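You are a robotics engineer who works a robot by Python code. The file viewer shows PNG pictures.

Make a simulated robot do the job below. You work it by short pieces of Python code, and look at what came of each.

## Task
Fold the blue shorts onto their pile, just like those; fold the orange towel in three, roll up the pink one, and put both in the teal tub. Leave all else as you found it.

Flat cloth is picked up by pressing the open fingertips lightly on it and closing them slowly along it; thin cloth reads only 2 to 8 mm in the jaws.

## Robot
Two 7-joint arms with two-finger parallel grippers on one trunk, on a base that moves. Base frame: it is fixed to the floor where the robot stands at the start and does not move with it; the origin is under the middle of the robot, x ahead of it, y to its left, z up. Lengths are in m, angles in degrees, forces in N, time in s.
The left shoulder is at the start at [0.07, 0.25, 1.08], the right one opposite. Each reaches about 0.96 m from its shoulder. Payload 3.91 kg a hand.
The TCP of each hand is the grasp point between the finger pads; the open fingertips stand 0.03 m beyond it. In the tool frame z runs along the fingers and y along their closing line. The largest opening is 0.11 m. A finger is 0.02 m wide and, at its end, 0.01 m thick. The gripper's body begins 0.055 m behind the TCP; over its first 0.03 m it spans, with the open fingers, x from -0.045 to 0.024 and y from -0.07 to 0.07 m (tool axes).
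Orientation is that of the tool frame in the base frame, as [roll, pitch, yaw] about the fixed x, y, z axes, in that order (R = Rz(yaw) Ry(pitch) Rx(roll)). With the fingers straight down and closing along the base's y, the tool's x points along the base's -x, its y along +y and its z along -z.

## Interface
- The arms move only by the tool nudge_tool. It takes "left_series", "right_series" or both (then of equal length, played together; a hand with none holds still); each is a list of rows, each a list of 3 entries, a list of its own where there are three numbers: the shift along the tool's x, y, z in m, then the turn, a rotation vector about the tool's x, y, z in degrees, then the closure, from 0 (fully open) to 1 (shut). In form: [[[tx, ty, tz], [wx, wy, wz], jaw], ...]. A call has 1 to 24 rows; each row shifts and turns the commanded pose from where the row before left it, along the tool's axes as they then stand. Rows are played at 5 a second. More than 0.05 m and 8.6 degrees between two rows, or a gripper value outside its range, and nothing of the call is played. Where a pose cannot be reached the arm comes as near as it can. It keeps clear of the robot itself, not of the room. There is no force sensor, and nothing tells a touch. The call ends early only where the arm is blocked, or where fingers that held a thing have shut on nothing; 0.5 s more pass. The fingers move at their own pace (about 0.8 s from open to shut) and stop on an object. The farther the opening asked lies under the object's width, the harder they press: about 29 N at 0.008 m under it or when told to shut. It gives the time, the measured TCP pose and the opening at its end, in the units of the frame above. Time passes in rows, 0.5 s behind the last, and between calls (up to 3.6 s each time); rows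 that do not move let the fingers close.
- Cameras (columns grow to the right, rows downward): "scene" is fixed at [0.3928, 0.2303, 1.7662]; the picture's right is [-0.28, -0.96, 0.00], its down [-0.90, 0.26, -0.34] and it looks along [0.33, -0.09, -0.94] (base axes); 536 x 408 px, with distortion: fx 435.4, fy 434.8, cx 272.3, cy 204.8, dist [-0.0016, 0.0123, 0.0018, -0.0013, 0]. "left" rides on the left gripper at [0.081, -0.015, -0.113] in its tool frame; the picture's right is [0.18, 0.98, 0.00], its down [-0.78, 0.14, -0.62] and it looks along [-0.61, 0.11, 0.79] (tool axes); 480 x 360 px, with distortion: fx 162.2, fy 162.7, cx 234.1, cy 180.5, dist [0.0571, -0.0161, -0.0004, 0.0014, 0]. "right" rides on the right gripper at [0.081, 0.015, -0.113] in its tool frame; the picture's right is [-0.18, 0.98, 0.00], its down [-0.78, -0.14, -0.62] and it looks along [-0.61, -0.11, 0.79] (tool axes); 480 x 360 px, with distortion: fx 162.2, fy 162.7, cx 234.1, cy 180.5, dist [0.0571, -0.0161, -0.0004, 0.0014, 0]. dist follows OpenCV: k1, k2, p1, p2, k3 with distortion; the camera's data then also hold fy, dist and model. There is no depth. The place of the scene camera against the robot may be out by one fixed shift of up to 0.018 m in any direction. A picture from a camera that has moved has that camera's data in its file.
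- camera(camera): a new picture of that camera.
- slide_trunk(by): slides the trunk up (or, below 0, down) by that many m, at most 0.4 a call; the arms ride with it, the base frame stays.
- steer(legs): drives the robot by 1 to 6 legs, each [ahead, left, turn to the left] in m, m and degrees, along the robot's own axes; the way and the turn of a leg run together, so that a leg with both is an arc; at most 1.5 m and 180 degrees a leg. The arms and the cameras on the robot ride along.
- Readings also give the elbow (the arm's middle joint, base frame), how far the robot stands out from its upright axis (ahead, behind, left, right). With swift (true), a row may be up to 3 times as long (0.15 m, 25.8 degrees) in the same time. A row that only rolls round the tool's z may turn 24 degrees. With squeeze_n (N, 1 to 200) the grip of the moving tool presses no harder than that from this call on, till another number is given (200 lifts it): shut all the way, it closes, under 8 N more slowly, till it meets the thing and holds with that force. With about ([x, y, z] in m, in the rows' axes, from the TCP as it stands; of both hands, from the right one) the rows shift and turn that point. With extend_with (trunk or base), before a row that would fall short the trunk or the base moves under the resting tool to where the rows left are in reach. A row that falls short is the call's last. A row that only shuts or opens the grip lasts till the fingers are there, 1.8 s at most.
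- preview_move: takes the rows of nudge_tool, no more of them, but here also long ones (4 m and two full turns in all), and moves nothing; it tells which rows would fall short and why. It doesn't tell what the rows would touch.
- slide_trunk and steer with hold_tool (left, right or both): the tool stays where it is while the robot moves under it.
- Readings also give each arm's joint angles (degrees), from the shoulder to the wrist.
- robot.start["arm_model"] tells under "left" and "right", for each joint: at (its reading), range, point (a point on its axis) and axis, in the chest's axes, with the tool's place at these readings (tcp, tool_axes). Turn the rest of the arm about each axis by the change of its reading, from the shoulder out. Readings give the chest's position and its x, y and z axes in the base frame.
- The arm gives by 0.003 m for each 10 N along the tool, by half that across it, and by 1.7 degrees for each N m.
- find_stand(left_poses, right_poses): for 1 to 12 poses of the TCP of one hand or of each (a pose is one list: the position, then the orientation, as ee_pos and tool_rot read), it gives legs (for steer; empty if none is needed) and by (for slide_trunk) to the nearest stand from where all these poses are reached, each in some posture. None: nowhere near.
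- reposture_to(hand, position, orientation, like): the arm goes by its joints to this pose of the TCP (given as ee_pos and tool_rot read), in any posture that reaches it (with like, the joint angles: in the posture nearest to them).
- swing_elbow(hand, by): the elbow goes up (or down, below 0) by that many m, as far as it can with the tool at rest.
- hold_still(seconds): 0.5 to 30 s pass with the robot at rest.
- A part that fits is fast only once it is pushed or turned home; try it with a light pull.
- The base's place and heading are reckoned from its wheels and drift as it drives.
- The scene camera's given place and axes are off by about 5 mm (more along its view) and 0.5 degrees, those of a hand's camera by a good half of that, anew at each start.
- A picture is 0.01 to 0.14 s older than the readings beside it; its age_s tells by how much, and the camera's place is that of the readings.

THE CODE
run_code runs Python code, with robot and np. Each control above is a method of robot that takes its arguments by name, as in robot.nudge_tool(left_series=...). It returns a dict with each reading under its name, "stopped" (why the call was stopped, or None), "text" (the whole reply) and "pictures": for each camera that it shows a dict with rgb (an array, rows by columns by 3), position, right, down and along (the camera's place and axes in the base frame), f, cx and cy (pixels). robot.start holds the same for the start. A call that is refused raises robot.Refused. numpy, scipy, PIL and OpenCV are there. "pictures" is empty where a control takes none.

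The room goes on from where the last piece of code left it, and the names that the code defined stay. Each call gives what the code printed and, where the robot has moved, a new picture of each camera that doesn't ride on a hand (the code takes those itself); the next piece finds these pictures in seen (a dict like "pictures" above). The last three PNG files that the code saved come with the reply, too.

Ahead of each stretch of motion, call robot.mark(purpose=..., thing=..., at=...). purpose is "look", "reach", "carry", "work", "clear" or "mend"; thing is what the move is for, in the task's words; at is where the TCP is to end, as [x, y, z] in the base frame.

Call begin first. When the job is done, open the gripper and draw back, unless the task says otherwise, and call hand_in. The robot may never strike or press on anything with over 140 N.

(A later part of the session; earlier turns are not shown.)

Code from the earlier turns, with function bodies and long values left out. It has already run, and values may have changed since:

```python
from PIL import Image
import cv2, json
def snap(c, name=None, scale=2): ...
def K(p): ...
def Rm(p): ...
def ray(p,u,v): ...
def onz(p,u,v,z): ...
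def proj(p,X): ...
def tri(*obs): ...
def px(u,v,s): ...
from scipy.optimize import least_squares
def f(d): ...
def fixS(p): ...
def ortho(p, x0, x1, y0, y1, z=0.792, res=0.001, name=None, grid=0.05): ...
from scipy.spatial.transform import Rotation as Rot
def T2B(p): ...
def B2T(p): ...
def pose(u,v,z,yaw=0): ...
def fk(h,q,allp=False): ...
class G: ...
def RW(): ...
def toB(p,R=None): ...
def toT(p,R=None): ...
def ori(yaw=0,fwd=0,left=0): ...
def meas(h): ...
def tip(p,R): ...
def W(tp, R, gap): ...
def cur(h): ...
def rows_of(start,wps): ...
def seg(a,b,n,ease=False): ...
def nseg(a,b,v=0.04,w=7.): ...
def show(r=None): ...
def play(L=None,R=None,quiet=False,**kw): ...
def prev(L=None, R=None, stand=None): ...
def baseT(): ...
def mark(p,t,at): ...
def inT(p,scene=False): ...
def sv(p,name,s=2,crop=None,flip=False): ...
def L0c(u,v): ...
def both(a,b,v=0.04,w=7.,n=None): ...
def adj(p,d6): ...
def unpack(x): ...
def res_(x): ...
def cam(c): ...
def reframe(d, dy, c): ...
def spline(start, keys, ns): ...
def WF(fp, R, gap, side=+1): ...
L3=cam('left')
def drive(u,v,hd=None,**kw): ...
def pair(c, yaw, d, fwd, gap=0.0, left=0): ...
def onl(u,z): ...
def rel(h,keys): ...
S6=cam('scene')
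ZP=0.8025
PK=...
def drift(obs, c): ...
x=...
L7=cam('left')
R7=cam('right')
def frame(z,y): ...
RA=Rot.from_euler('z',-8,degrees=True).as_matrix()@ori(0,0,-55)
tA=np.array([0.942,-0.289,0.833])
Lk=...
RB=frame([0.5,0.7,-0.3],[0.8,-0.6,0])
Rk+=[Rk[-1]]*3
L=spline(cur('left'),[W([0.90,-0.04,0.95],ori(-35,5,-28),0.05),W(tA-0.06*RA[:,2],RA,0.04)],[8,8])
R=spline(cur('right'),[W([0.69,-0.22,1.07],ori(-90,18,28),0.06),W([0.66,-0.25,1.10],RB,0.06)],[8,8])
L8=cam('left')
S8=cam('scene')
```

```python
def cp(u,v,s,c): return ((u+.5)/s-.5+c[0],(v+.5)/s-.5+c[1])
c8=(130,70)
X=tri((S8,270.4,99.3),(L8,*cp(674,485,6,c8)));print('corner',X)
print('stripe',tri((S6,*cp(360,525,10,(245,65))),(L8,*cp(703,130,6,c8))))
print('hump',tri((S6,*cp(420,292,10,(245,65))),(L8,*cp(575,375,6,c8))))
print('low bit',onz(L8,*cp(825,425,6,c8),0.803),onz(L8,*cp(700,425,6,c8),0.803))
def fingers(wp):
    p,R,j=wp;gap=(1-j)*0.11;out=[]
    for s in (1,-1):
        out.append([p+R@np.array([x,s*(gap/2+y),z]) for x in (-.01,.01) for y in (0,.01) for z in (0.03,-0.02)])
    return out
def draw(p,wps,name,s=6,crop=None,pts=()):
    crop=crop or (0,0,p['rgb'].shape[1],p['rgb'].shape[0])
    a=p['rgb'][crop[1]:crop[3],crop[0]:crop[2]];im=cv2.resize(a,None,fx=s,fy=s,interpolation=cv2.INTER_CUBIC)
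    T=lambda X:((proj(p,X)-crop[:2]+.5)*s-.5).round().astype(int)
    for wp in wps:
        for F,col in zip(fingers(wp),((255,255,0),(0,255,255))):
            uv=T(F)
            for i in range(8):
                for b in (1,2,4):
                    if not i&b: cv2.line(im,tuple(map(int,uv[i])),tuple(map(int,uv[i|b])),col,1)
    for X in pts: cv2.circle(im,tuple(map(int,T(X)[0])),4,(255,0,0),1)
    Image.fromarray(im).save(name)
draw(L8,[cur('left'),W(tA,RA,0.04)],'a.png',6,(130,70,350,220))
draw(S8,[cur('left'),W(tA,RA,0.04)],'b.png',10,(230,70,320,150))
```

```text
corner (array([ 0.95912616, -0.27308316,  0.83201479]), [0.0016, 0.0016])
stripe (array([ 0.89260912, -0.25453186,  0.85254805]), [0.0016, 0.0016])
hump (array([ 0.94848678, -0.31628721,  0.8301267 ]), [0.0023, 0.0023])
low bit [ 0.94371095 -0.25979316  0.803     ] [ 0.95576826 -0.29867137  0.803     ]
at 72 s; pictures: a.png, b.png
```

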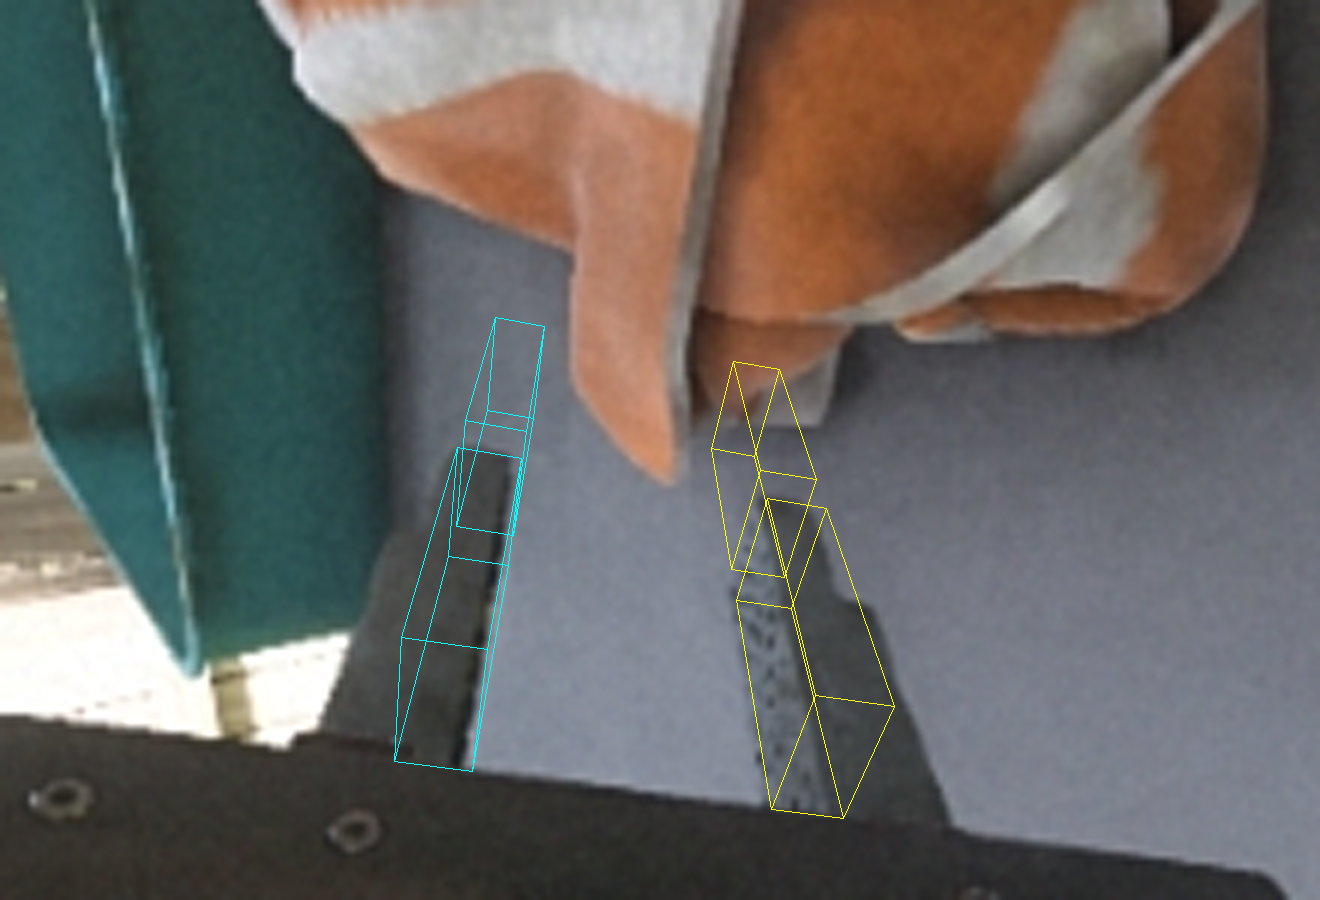

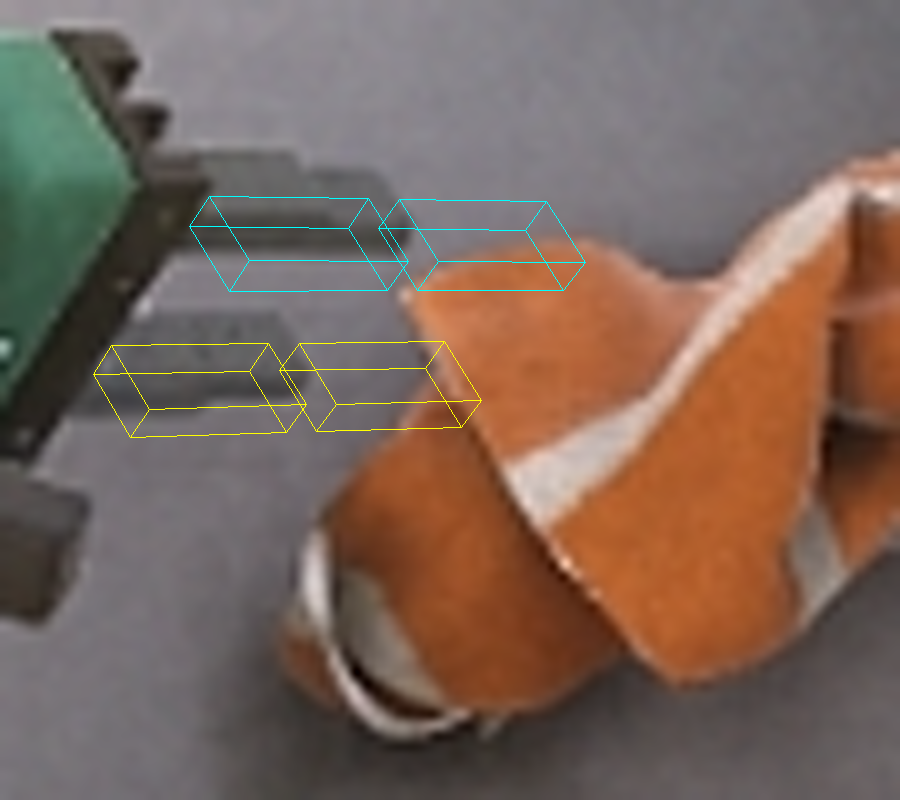

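```python
tA=np.array([0.944,-0.291,0.832])
L=seg(cur('left'),W(tA,RA,0.04),4,True)
L+=seg(L[-1],W(tA+[0,0,0.002],RA,0.0),4);L+=[L[-1]]
play(L)
L8=cam('left');S8=cam('scene')
sv(L8,'a.png',6,(130,70,350,220));sv(S8,'b.png',10,(230,70,320,150))
```

```text
t 79.5 stopped None base [0.2368, 0.0859, 18.9] chest z 1.0763
left tip [ 0.9443 -0.2918  0.8344] z [-0.12 -0.81 -0.58] y [ 0.08  0.57 -0.82] gap 0.0038 err [ 0.0004 -0.0009  0.0005] q [78.0, -14.2, -83.2, 31.9, 126.2, -56.9, 19.3] elb [0.7  0.14 1.  ]
right tip [ 0.6593 -0.2504  1.0997] z [ 0.55  0.77 -0.33] y [ 0.81 -0.58 -0.01] gap 0.0612 err [-0.0007 -0.0004 -0.0003] q [94.8, 102.4, -72.4, 142.1, -52.4, 35.6, -20.8] elb [ 0.26 -0.64  1.08]
at 80 s; pictures: scene, a.png, b.png
```

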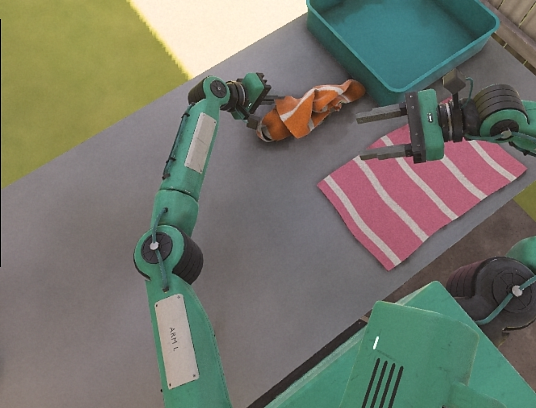

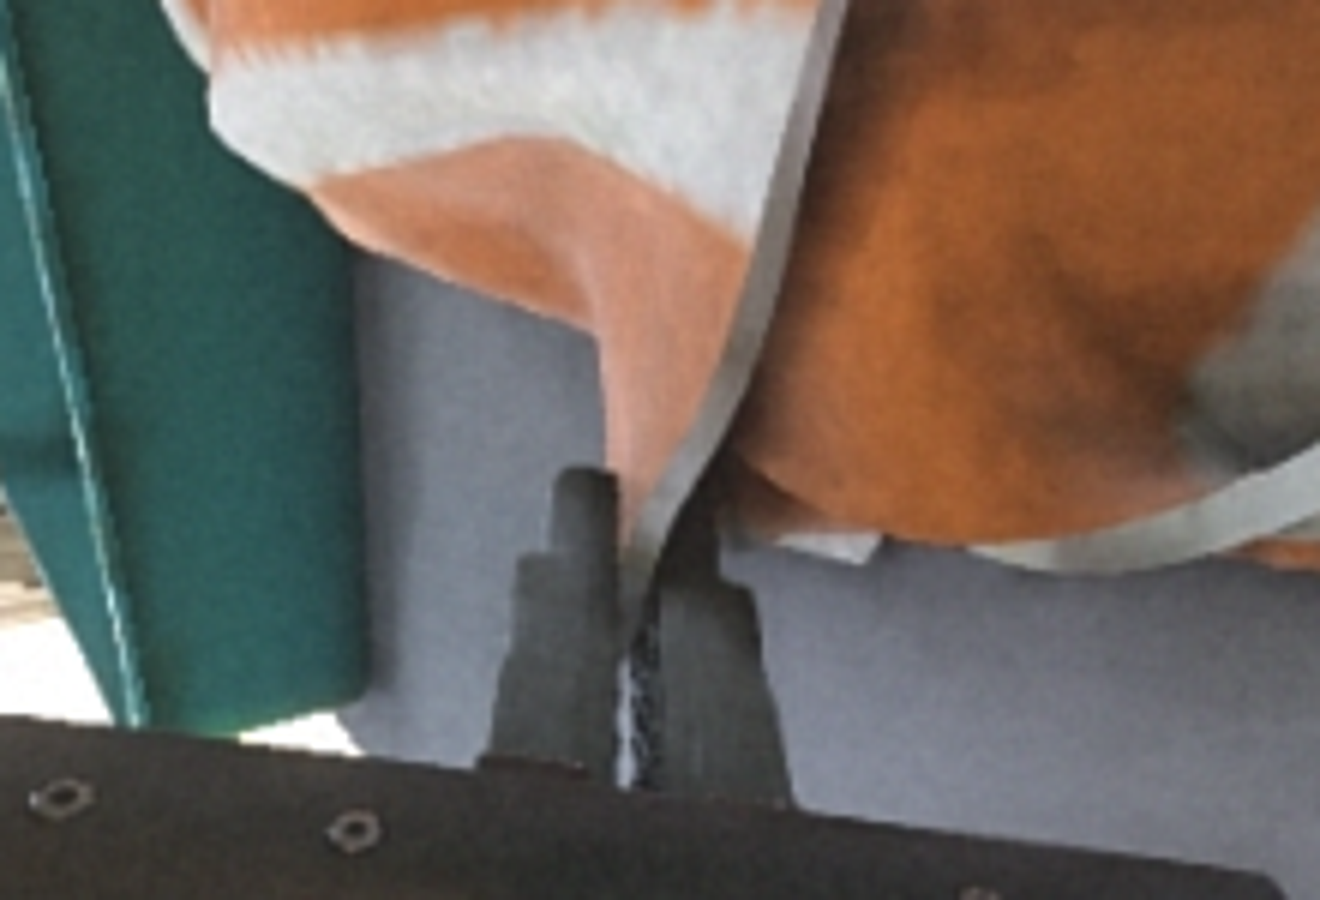

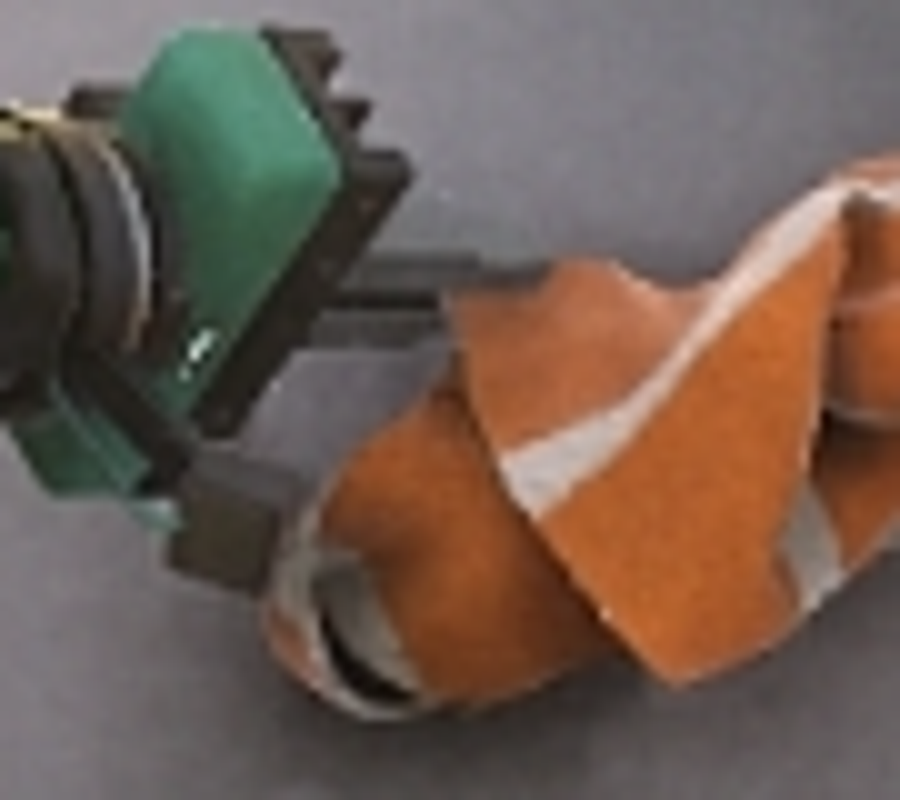

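```python
RH=ori(-90,5,-48)
ks=[W([0.93,-0.27,0.93],ori(-15,0,-52),0),W([0.88,-0.13,1.14],ori(-55,3,-50),0),W([0.83,0.02,1.37],RH,0)]
r=prev(ks)
if 'every row' in r['text']:
    mark('work','orange towel',[0.83,0.04,1.39])
    L=spline(cur('left'),ks,[5,8,9]);play(L)
    L9=cam('left');R9=cam('right');S9=cam('scene')
    sv(L9,'a.png',2);sv(R9,'b.png',3);sv(S9,'c.png',3)
```

```text
every row is in reach
t 84.9 stopped None base [0.2368, 0.0859, 18.9] chest z 1.0786
left tip [0.8295 0.0199 1.3708] z [ 0.08 -0.74 -0.67] y [1.   0.06 0.05] gap 0.0034 err [-0.0003 -0.0001  0.0008] q [118.7, 23.7, -64.7, 68.2, 125.8, -87.4, -24.1] elb [0.64 0.4  1.27]
right tip [ 0.6596 -0.2499  1.0996] z [ 0.55  0.77 -0.33] y [ 0.81 -0.58 -0.01] gap 0.0612 err [-0.0004  0.0001 -0.0004] q [96.1, 102.4, -74.3, 142.1, -52.6, 35.6, -21.2] elb [ 0.26 -0.64  1.08]
at 85 s; pictures: scene, a.png, b.png, c.png
```

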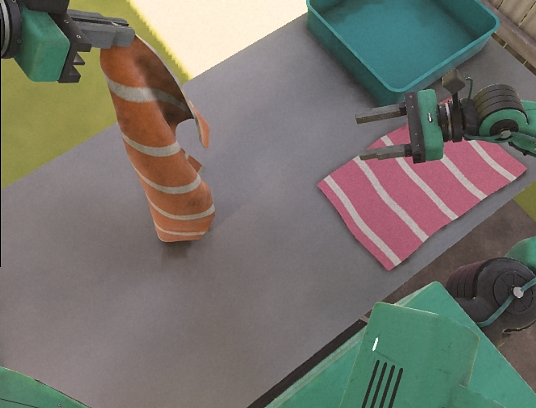

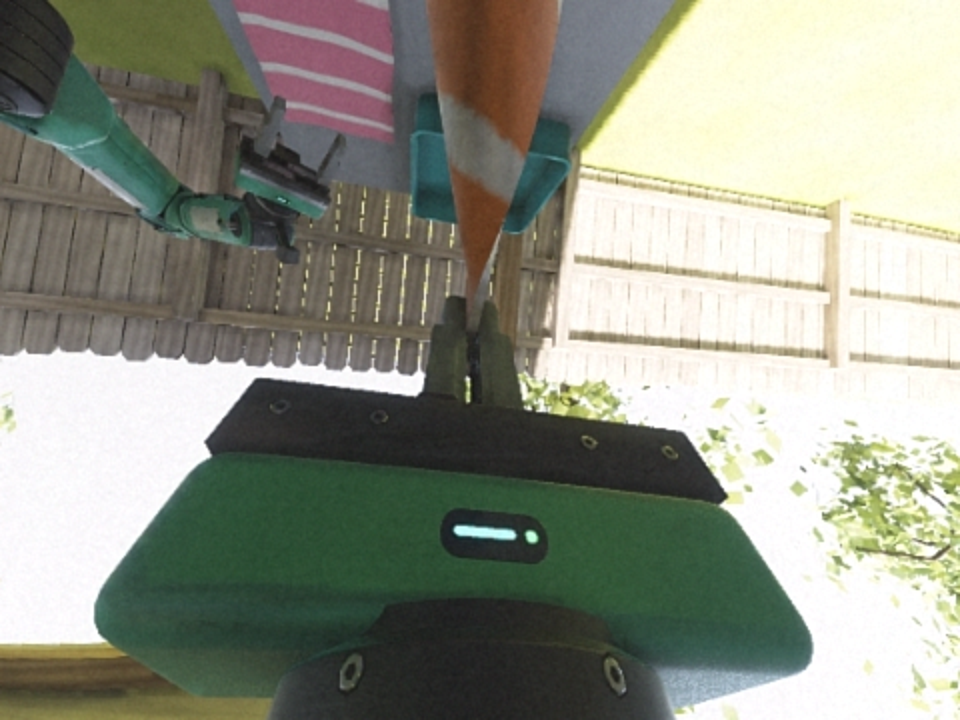

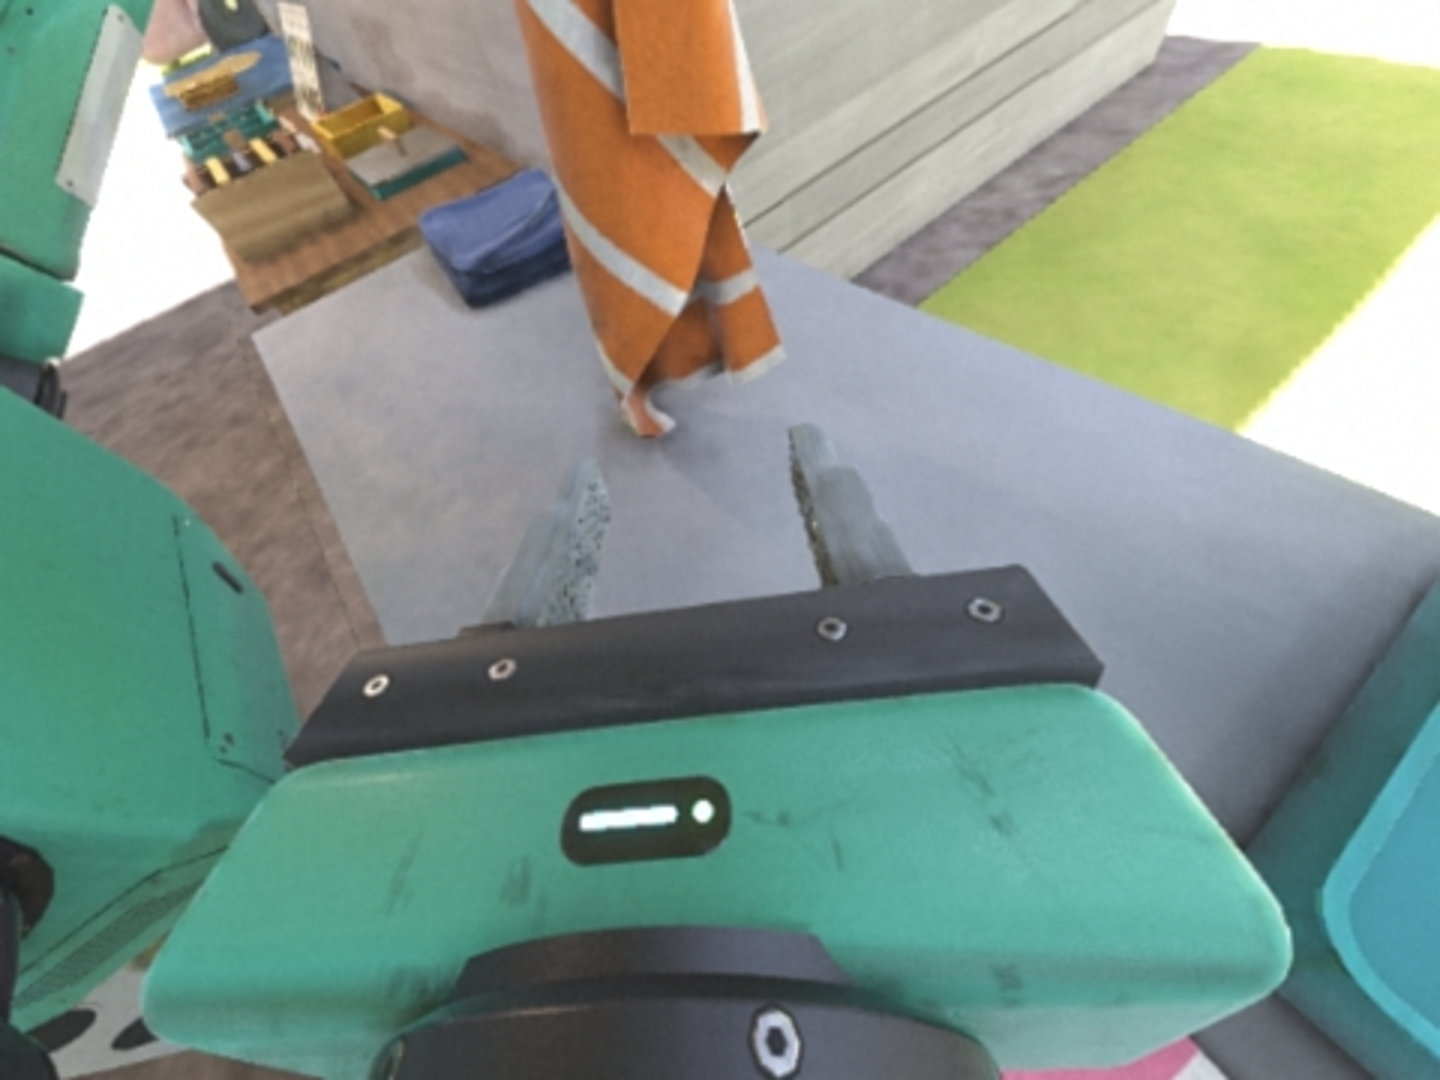

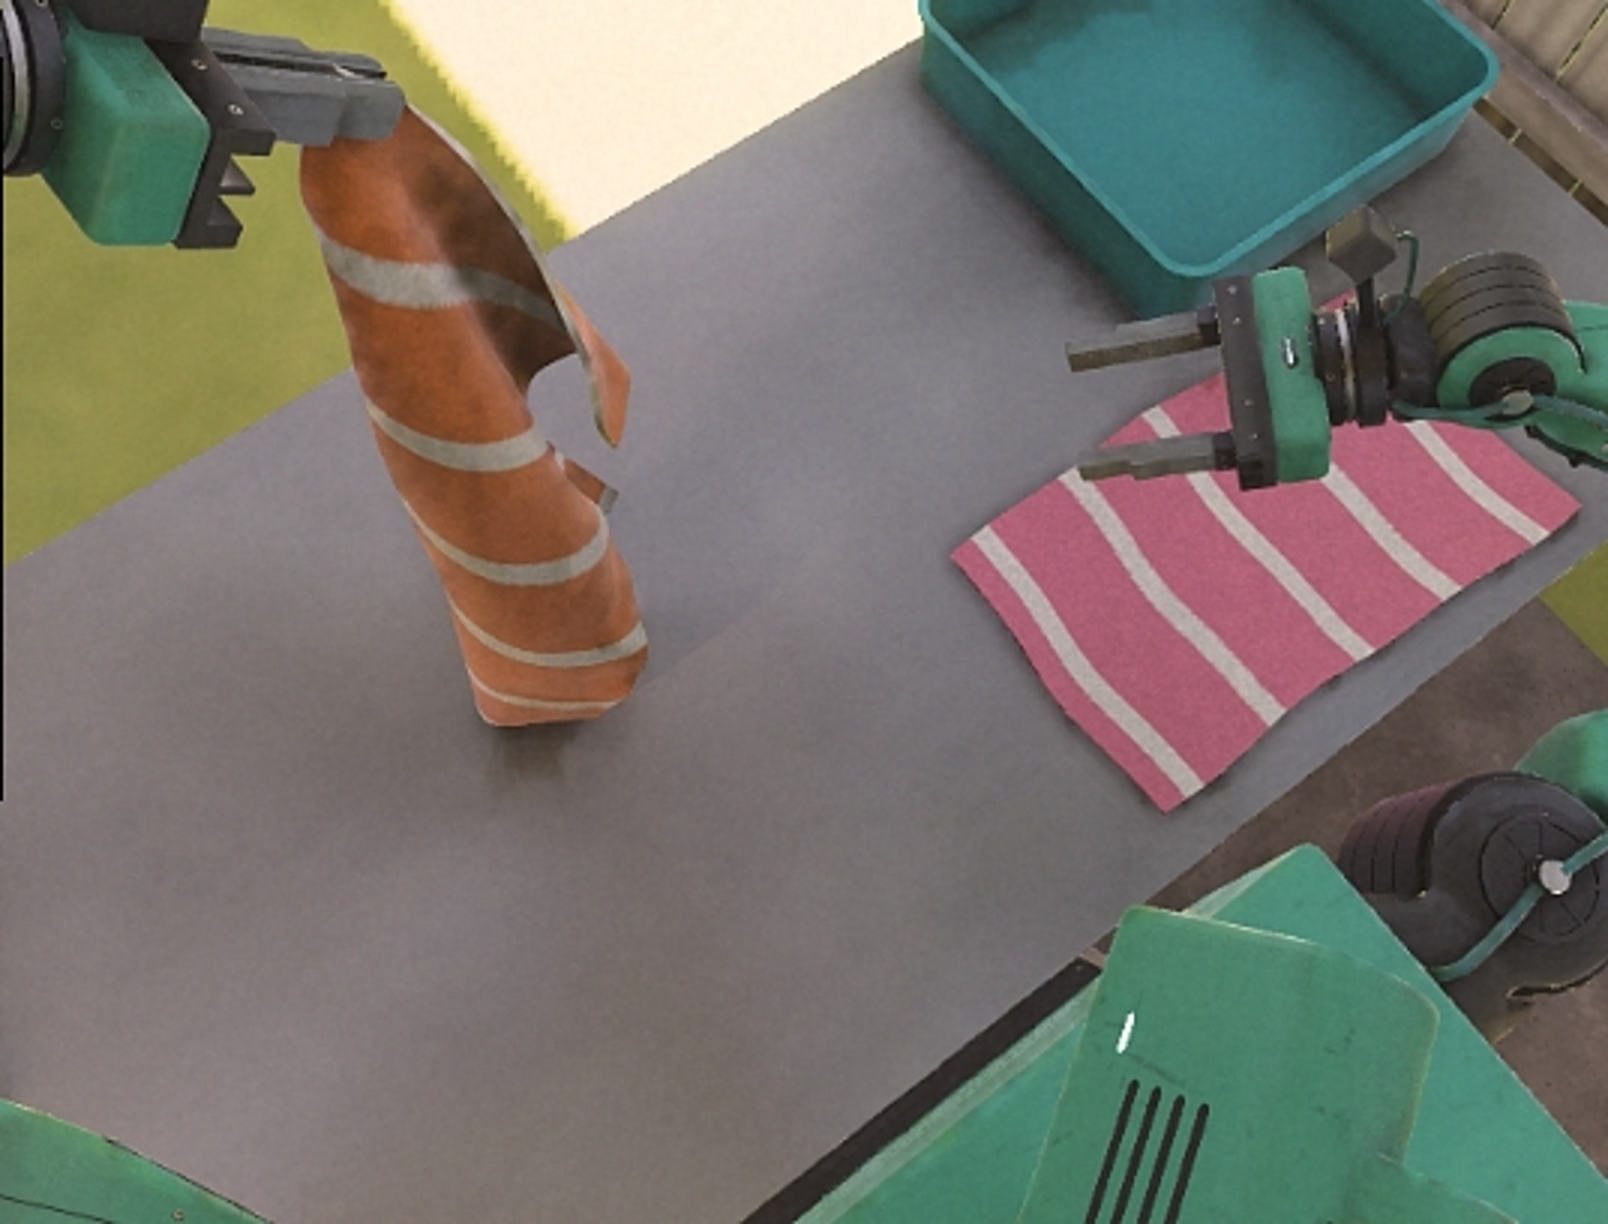

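```python
print('B',tri((S9,*px(615,447,3)),(R9,*px(630,134,3))))
print('bend',tri((S9,*px(629,378,3)),(R9,*px(764,131,3))))
print('low',tri((S9,*px(495,724,3)),(R9,*px(622,405,3))),onz(R9,*px(655,436,3),0.80))
# fingertips of the right hand seen by the scene camera
p,Q,j=cur('right')
for s in (1,-1): print(proj(S9,p+Q@[0,s*0.034,0.03])*3+1)
p,Q,j=cur('left');print(proj(S9,p+Q@[0,0,0.03])*3+1)
sv(R9,'a.png',8,(160,0,280,150));sv(S9,'b.png',10,(130,60,230,190))
```

```text
B (array([ 0.79637045, -0.01800854,  1.10815277]), [0.0001, 0.0001])
bend (array([ 0.85353417, -0.05976088,  1.08743872]), [0.0119, 0.0119])
low (array([0.7919052 , 0.13593724, 0.81983228]), [0.0122, 0.0122]) [0.78365733 0.07475179 0.8       ]
[[1075.20707943  361.54964256]]
[[1084.35686929  464.3567755 ]]
[[380.29411776 118.0469008 ]]
at 85 s; pictures: a.png, b.png
```

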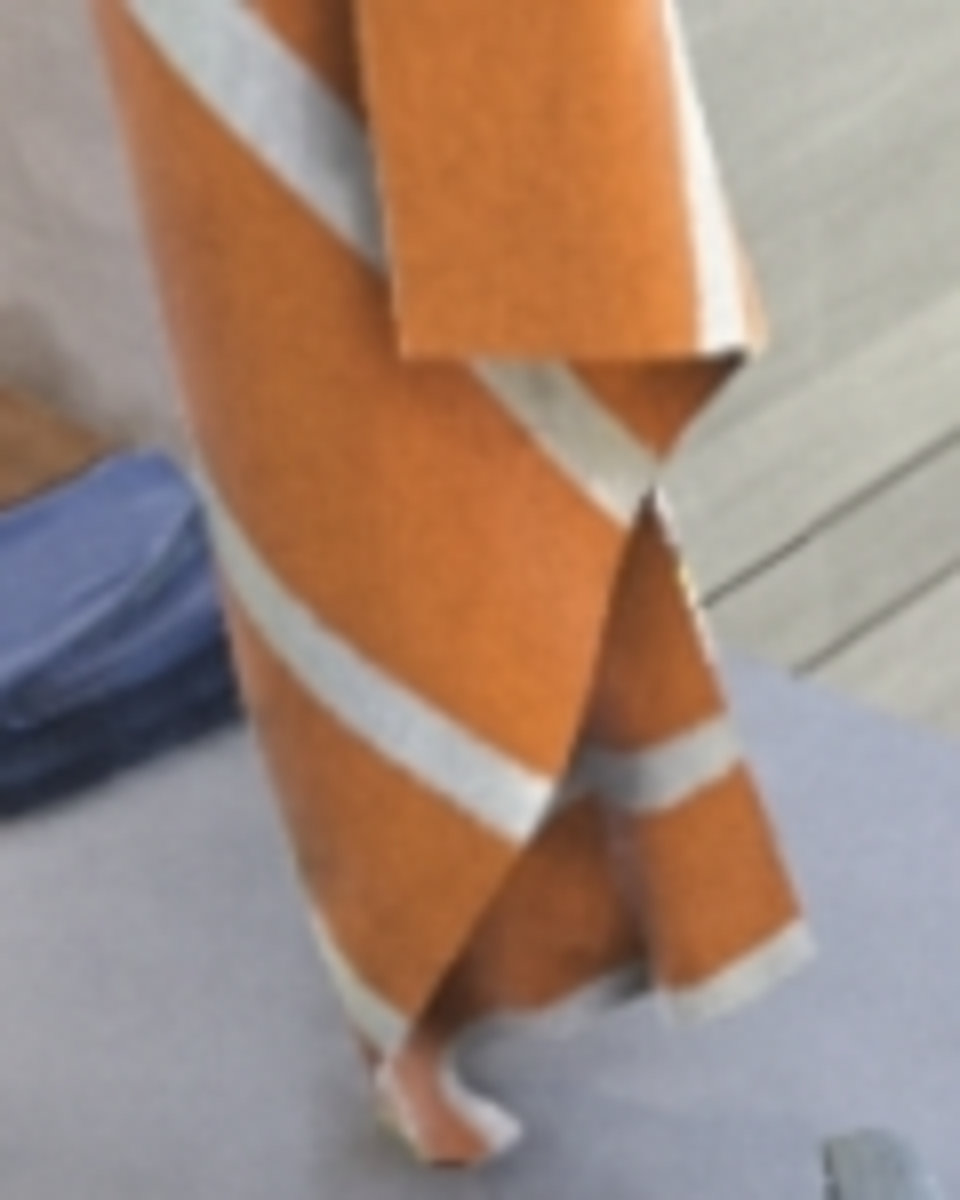

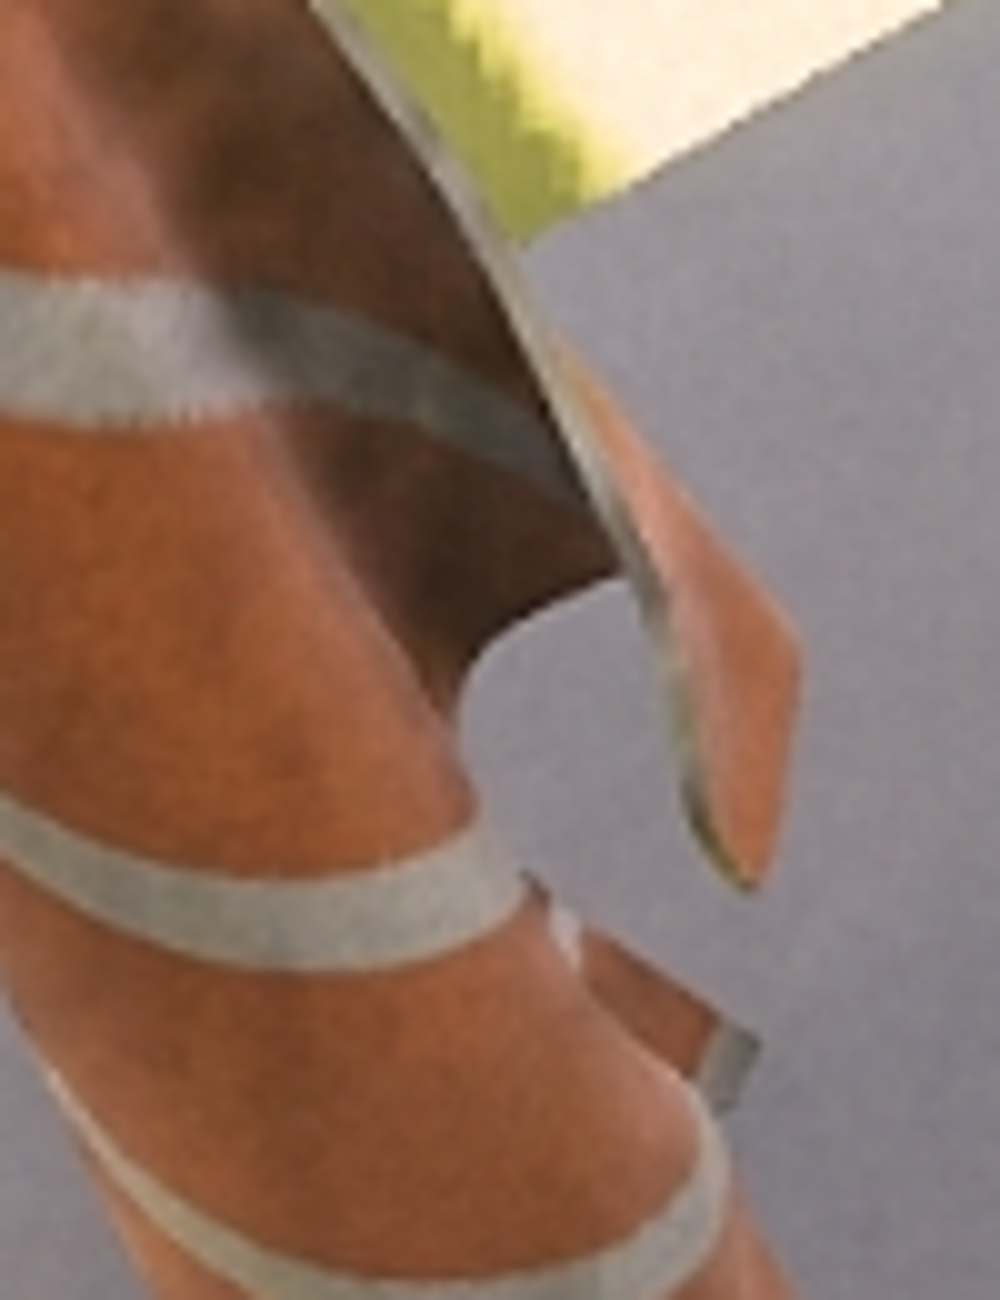

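```python
RBg=frame([np.cos(np.radians(18)),-np.sin(np.radians(18)),0.18],[-0.3,-1,0]);print(RBg.round(2))
tB=np.array([0.820,-0.034,1.124])
ks=[W([0.70,-0.12,1.10],frame([0.9,0.3,-0.05],[0.3,-0.9,0]),0.06),W(tB-0.075*RBg[:,2],RBg,0.06)]
r=prev(None,ks+[W(tB,RBg,0.06),W([0.82,-0.14,1.17],frame([0.6,0.2,-0.7],[0.5,-0.8,0.2]),0),W([0.8,-0.16,1.30],ori(-90,10,10),0)])
if 'every row' in r['text']:
    mark('reach','orange towel',tB-0.03*RBg[:,2])
    play(None,spline(cur('right'),ks,[7,7]))
    R9=cam('right');S9=cam('scene')
    draw(R9,[W(tB,RBg,0.06)],'a.png',5,(120,0,340,210));draw(S9,[W(tB,RBg,0.06)],'b.png',7,(130,60,290,220))
```

```text
[[-0.17 -0.31  0.94]
 [ 0.05 -0.95 -0.3 ]
 [ 0.98 -0.    0.18]]
right hand would fall short: row 1, 2, 3, 4 (row 1: joint 4 at its end (1 is at the shoulder); short by 0.136 m and 36.0 degrees; another posture of the arm reaches the last pose; with extend_with the robot looks for a place from which the rows are in reach)
at 89 s; pictures: scene
```

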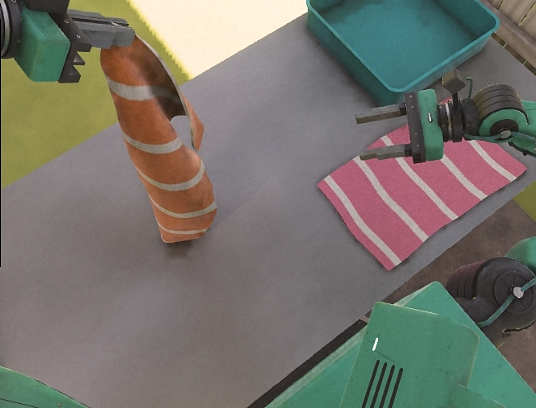

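```python
R9=cam('right');S9=cam('scene');L9=cam('left')
sv(R9,'a.png',8,(160,0,280,150));sv(S9,'b.png',10,(130,60,230,190))
print(robot.camera(camera='left')['t'])
```

```text
Traceback (most recent call last):
  File "code40", line 4, in <module>
    print(robot.camera(camera='left')['t'])
          ~~~~~~~~~~~~~~~~~~~~~~~~~~~^^^^^
KeyError: 't'
at 91 s; pictures: a.png, b.png
```

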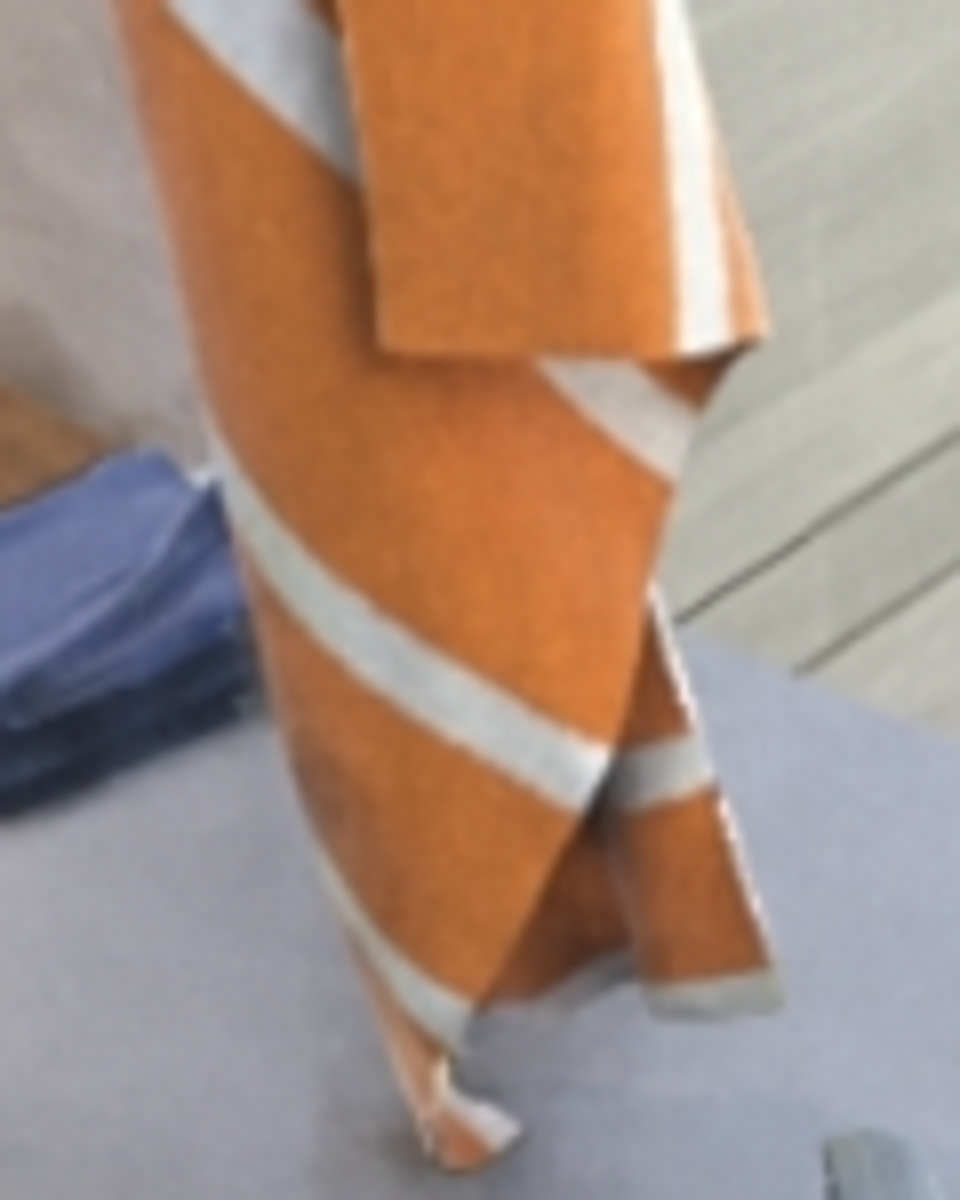

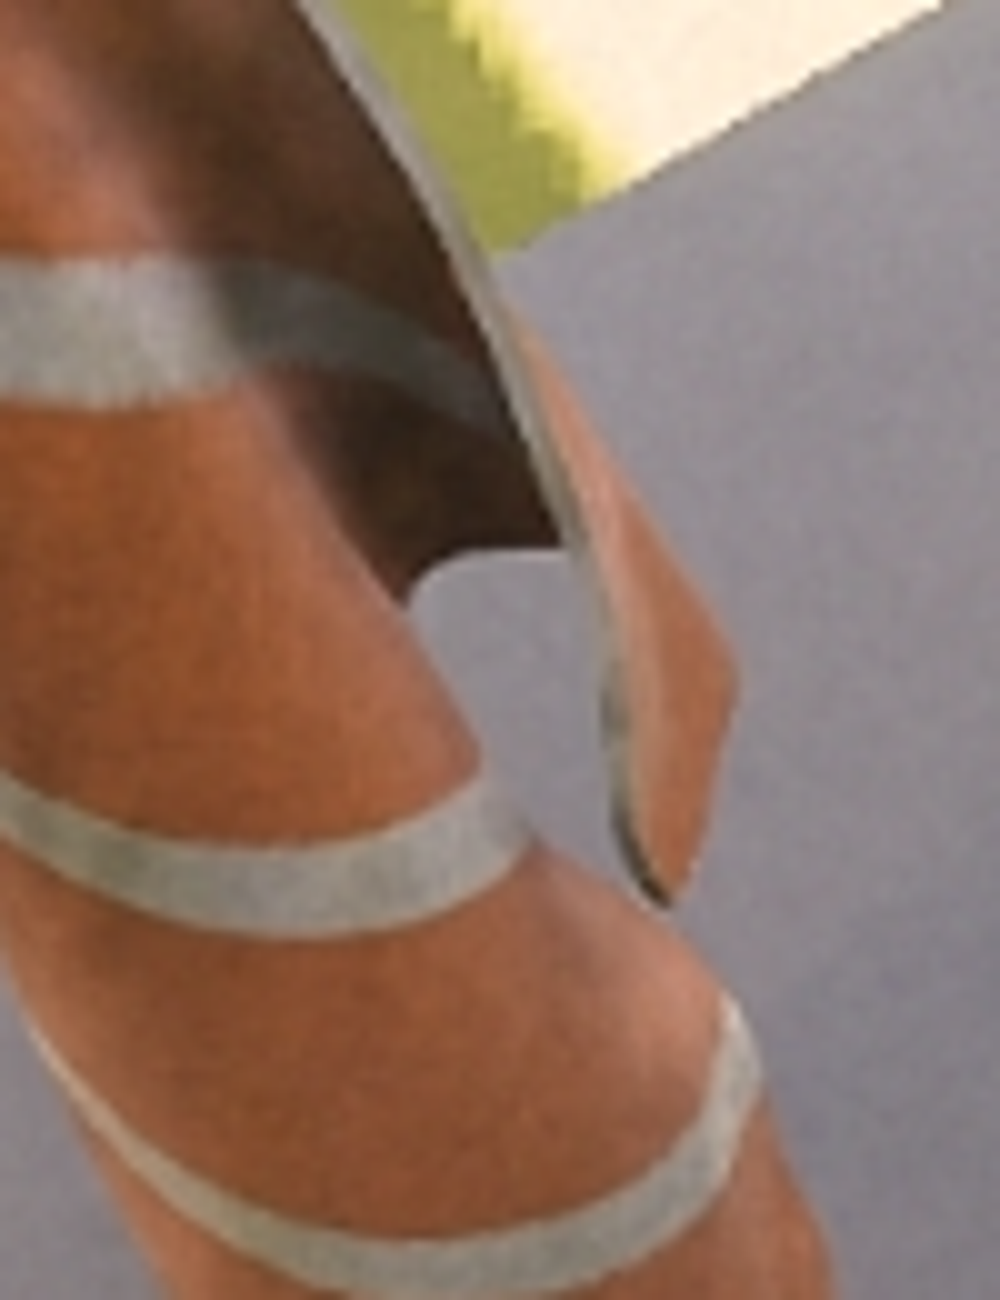

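```python
cs,cr=(130,60),(160,0)
B=tri((S9,*cp(668,905,10,cs)),(R9,*cp(380,350,8,cr)));print('B',B)
print('s2 end',tri((S9,*cp(440,560,10,cs)),(R9,*cp(695,410,8,cr))))
print('s3 end',tri((S9,*cp(725,990,10,cs)),(R9,*cp(610,750,8,cr))))
def hor(yaw,up,roll=0):
    z=[np.cos(np.radians(yaw))*np.cos(np.radians(up)),np.sin(np.radians(yaw))*np.cos(np.radians(up)),np.sin(np.radians(up))]
    return frame(z,[np.sin(np.radians(yaw)),-np.cos(np.radians(yaw)),0])@Rot.from_euler('z',roll,degrees=True).as_matrix()
RBg=hor(-28,8)
tB=B[0]+0.028*RBg[:,2]+0.014*RBg[:,0]+0.005*RBg[:,1];print(tB)
ks=[W([0.80,-0.26,1.11],hor(15,-8),0.055),W([0.775,-0.15,1.11],hor(-15,2),0.05),W(tB-0.08*RBg[:,2],RBg,0.045)]
R=spline(cur('right'),ks,[6,5,6])
prev(None,R+[W(tB,RBg,0.06),W([0.82,-0.14,1.17],frame([0.6,0.2,-0.7],[0.5,-0.8,0.2]),0),W([0.8,-0.16,1.30],ori(-90,10,10),0)]);
```

```text
B (array([ 0.80089486, -0.00455191,  1.10740893]), [0.0018, 0.0018])
s2 end (array([ 0.89792779, -0.0107294 ,  1.06830708]), [0.0106, 0.0106])
s3 end (array([ 0.83666507, -0.01913787,  0.99997058]), [0.0012, 0.0012])
[ 0.82130908 -0.02106919  1.12516953]
right hand would fall short: row 7, 8, 9, 10, 11, 12, 13, 14, 15, 16, 17, 18 (row 7: joint 4 at its end (1 is at the shoulder); short by 0.009 m and 5.0 degrees; another posture of the arm reaches the last pose; with extend_with the robot looks for a place from which the rows are in reach)
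at 91 s; pictures: scene
```

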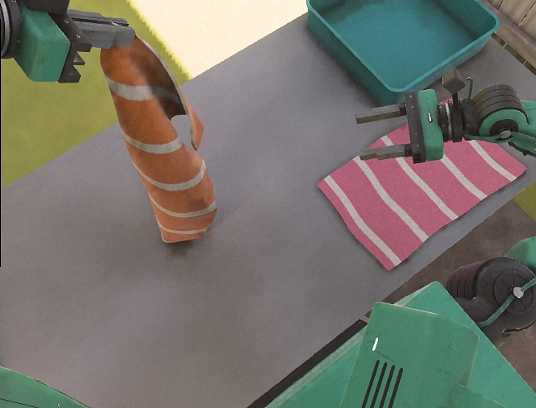

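```python
RZ=lambda a:Rot.from_euler('z',a,degrees=True).as_matrix()
RBg=hor(25,5)
tB=np.array([0.86,-0.008,1.125])
L=seg(cur('left'),W([0.83,0.02,1.37],RZ(60)@RH,0),14,True)
R=seg(cur('right'),W(tB-0.10*RBg[:,2],RBg,0.05),14,True)
r=prev(L,R)
r2=prev([L[-1]]*3,[R[-1],W(tB,RBg,0.05),W([0.84,-0.14,1.2],frame([0.5,0.3,-0.7],[0.7,-0.7,0.2]),0)])
if 'every row' in r['text']:
    mark('reach','orange towel',tB-0.03*RBg[:,2])
    play(L,R)
```

```text
right hand would fall short: row 3, 4, 5, 6, 7, 8, 9, 10, 11, 12, 13, 14 (row 3: joint 4 at its end (1 is at the shoulder); short by 0.016 m and 3.0 degrees; the last pose is in reach with the trunk moved by -0.05 m; with extend_with the robot looks for a place from which the rows are in reach)
right hand would fall short: row 1, 2 (row 1: joint 4 at its end (1 is at the shoulder); short by 0.211 m and 35.0 degrees; another posture of the arm reaches the last pose; with extend_with the robot looks for a place from which the rows are in reach)
at 91 s; pictures: scene
```

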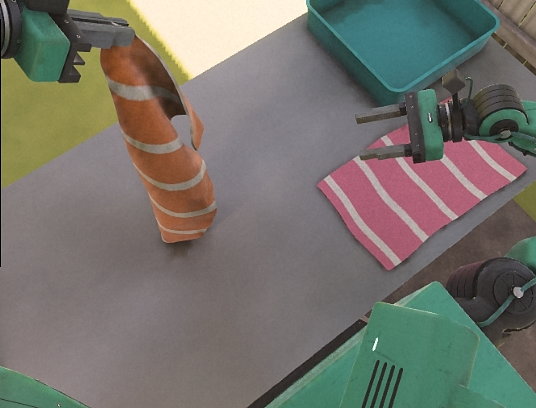

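```python
R9=cam('right');S9=cam('scene')
draw(R9,[W(tB,RBg,0.05)],'a.png',5,(120,0,340,210));draw(S9,[cur('right')],'b.png',7,(110,40,290,240))
```

```text
at 91 s; pictures: a.png, b.png
```

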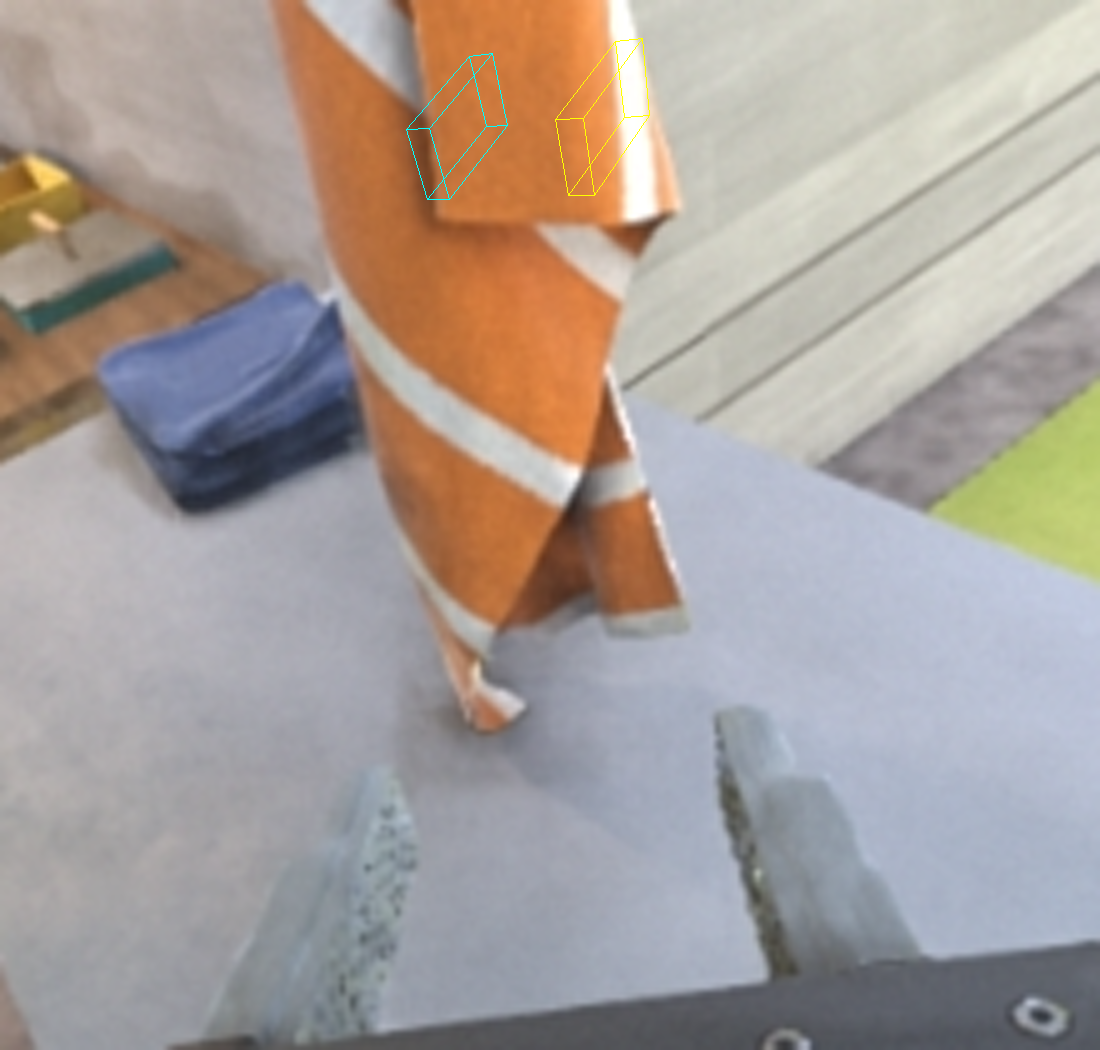

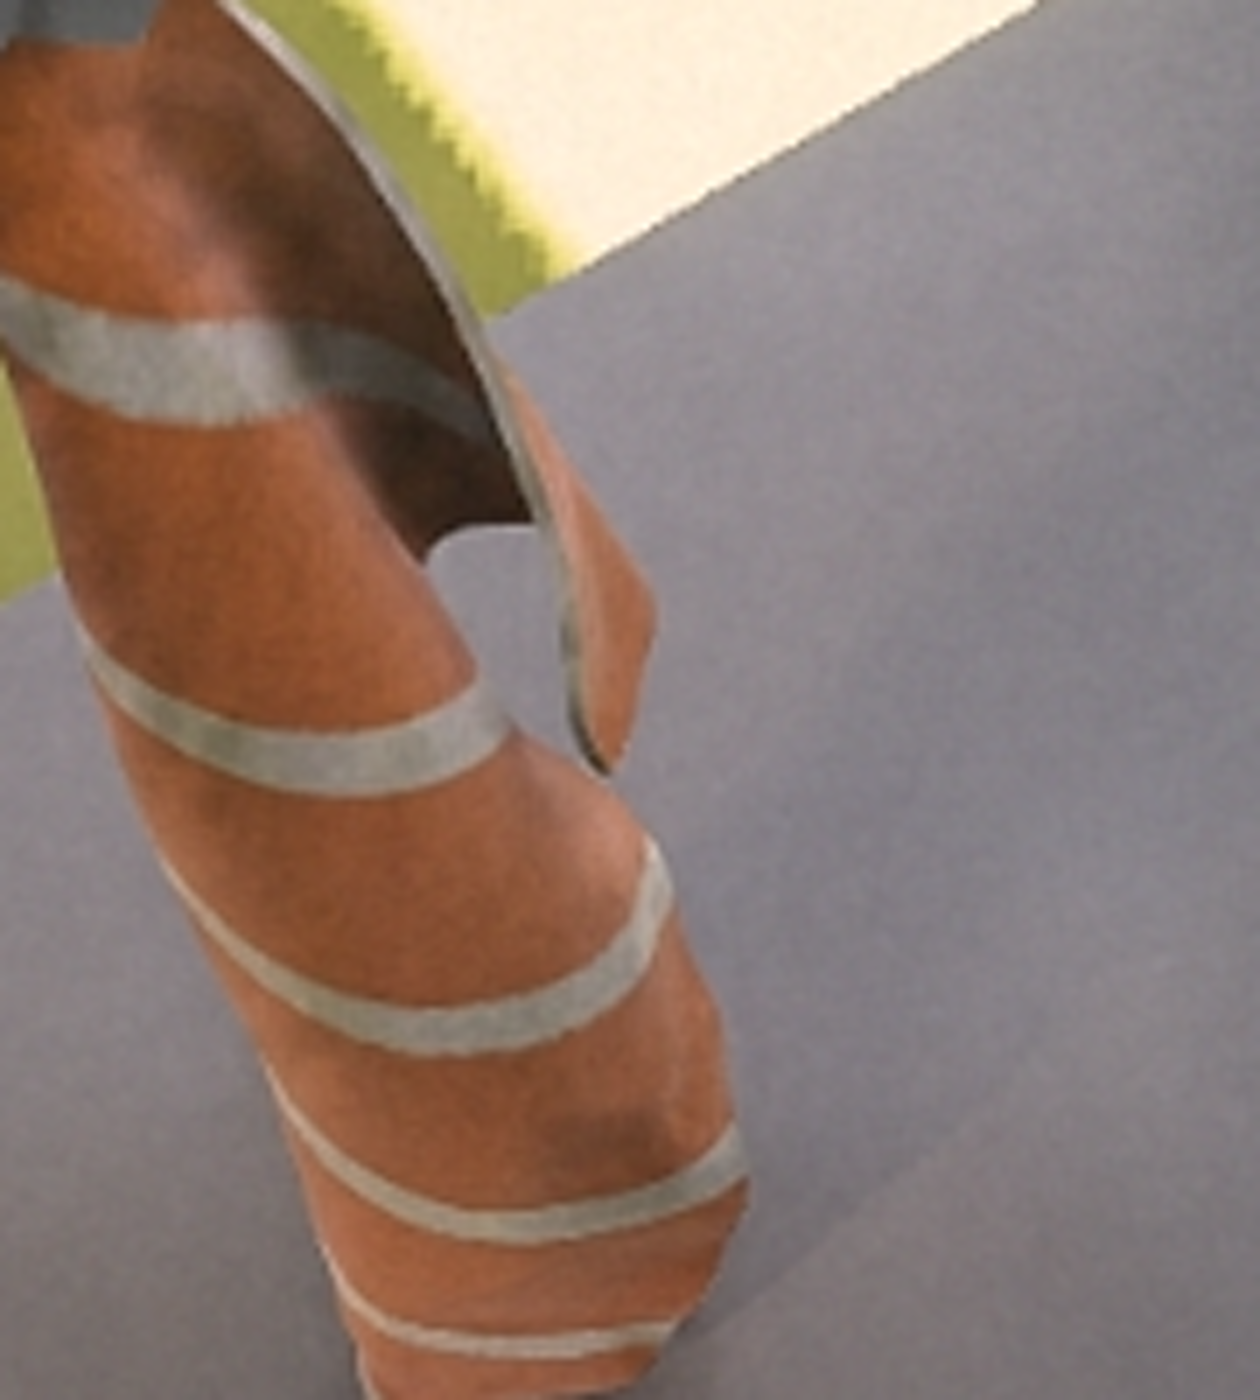

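```python
RBg=hor(42,3)
tB=np.array([0.92,0.005,1.14])
L=seg(cur('left'),W([0.88,0.02,1.385],RZ(80)@RH,0),16,True)
R=seg(cur('right'),W(tB-0.11*RBg[:,2],RBg,0.05),16,True)
r=prev(L+[L[-1]]*2,R+[W(tB,RBg,0.05),W([0.86,-0.14,1.2],frame([0.5,0.3,-0.7],[0.7,-0.7,0.2]),0)])
if 'every row' in r['text']:
    mark('reach','orange towel',tB-0.03*RBg[:,2])
    play(L,R)
```

```text
every row is in reach
t 94.8 stopped None base [0.2368, 0.0859, 18.9] chest z 1.0794
left tip [0.8794 0.0194 1.3856] z [ 0.74 -0.04 -0.67] y [0.11 0.99 0.06] gap 0.0034 err [-0.0005 -0.0006  0.0007] q [140.8, 14.7, -92.2, 73.7, 94.4, -86.9, 52.0] elb [0.57 0.34 1.38]
right tip [ 0.8377 -0.0689  1.1346] z [0.74 0.67 0.05] y [ 0.67 -0.74 -0.  ] gap 0.049 err [-0.0007 -0.0005  0.0004] q [70.7, 52.1, -59.1, 131.7, -157.3, 37.7, 61.6] elb [ 0.57 -0.55  1.  ]
at 95 s; pictures: scene
```

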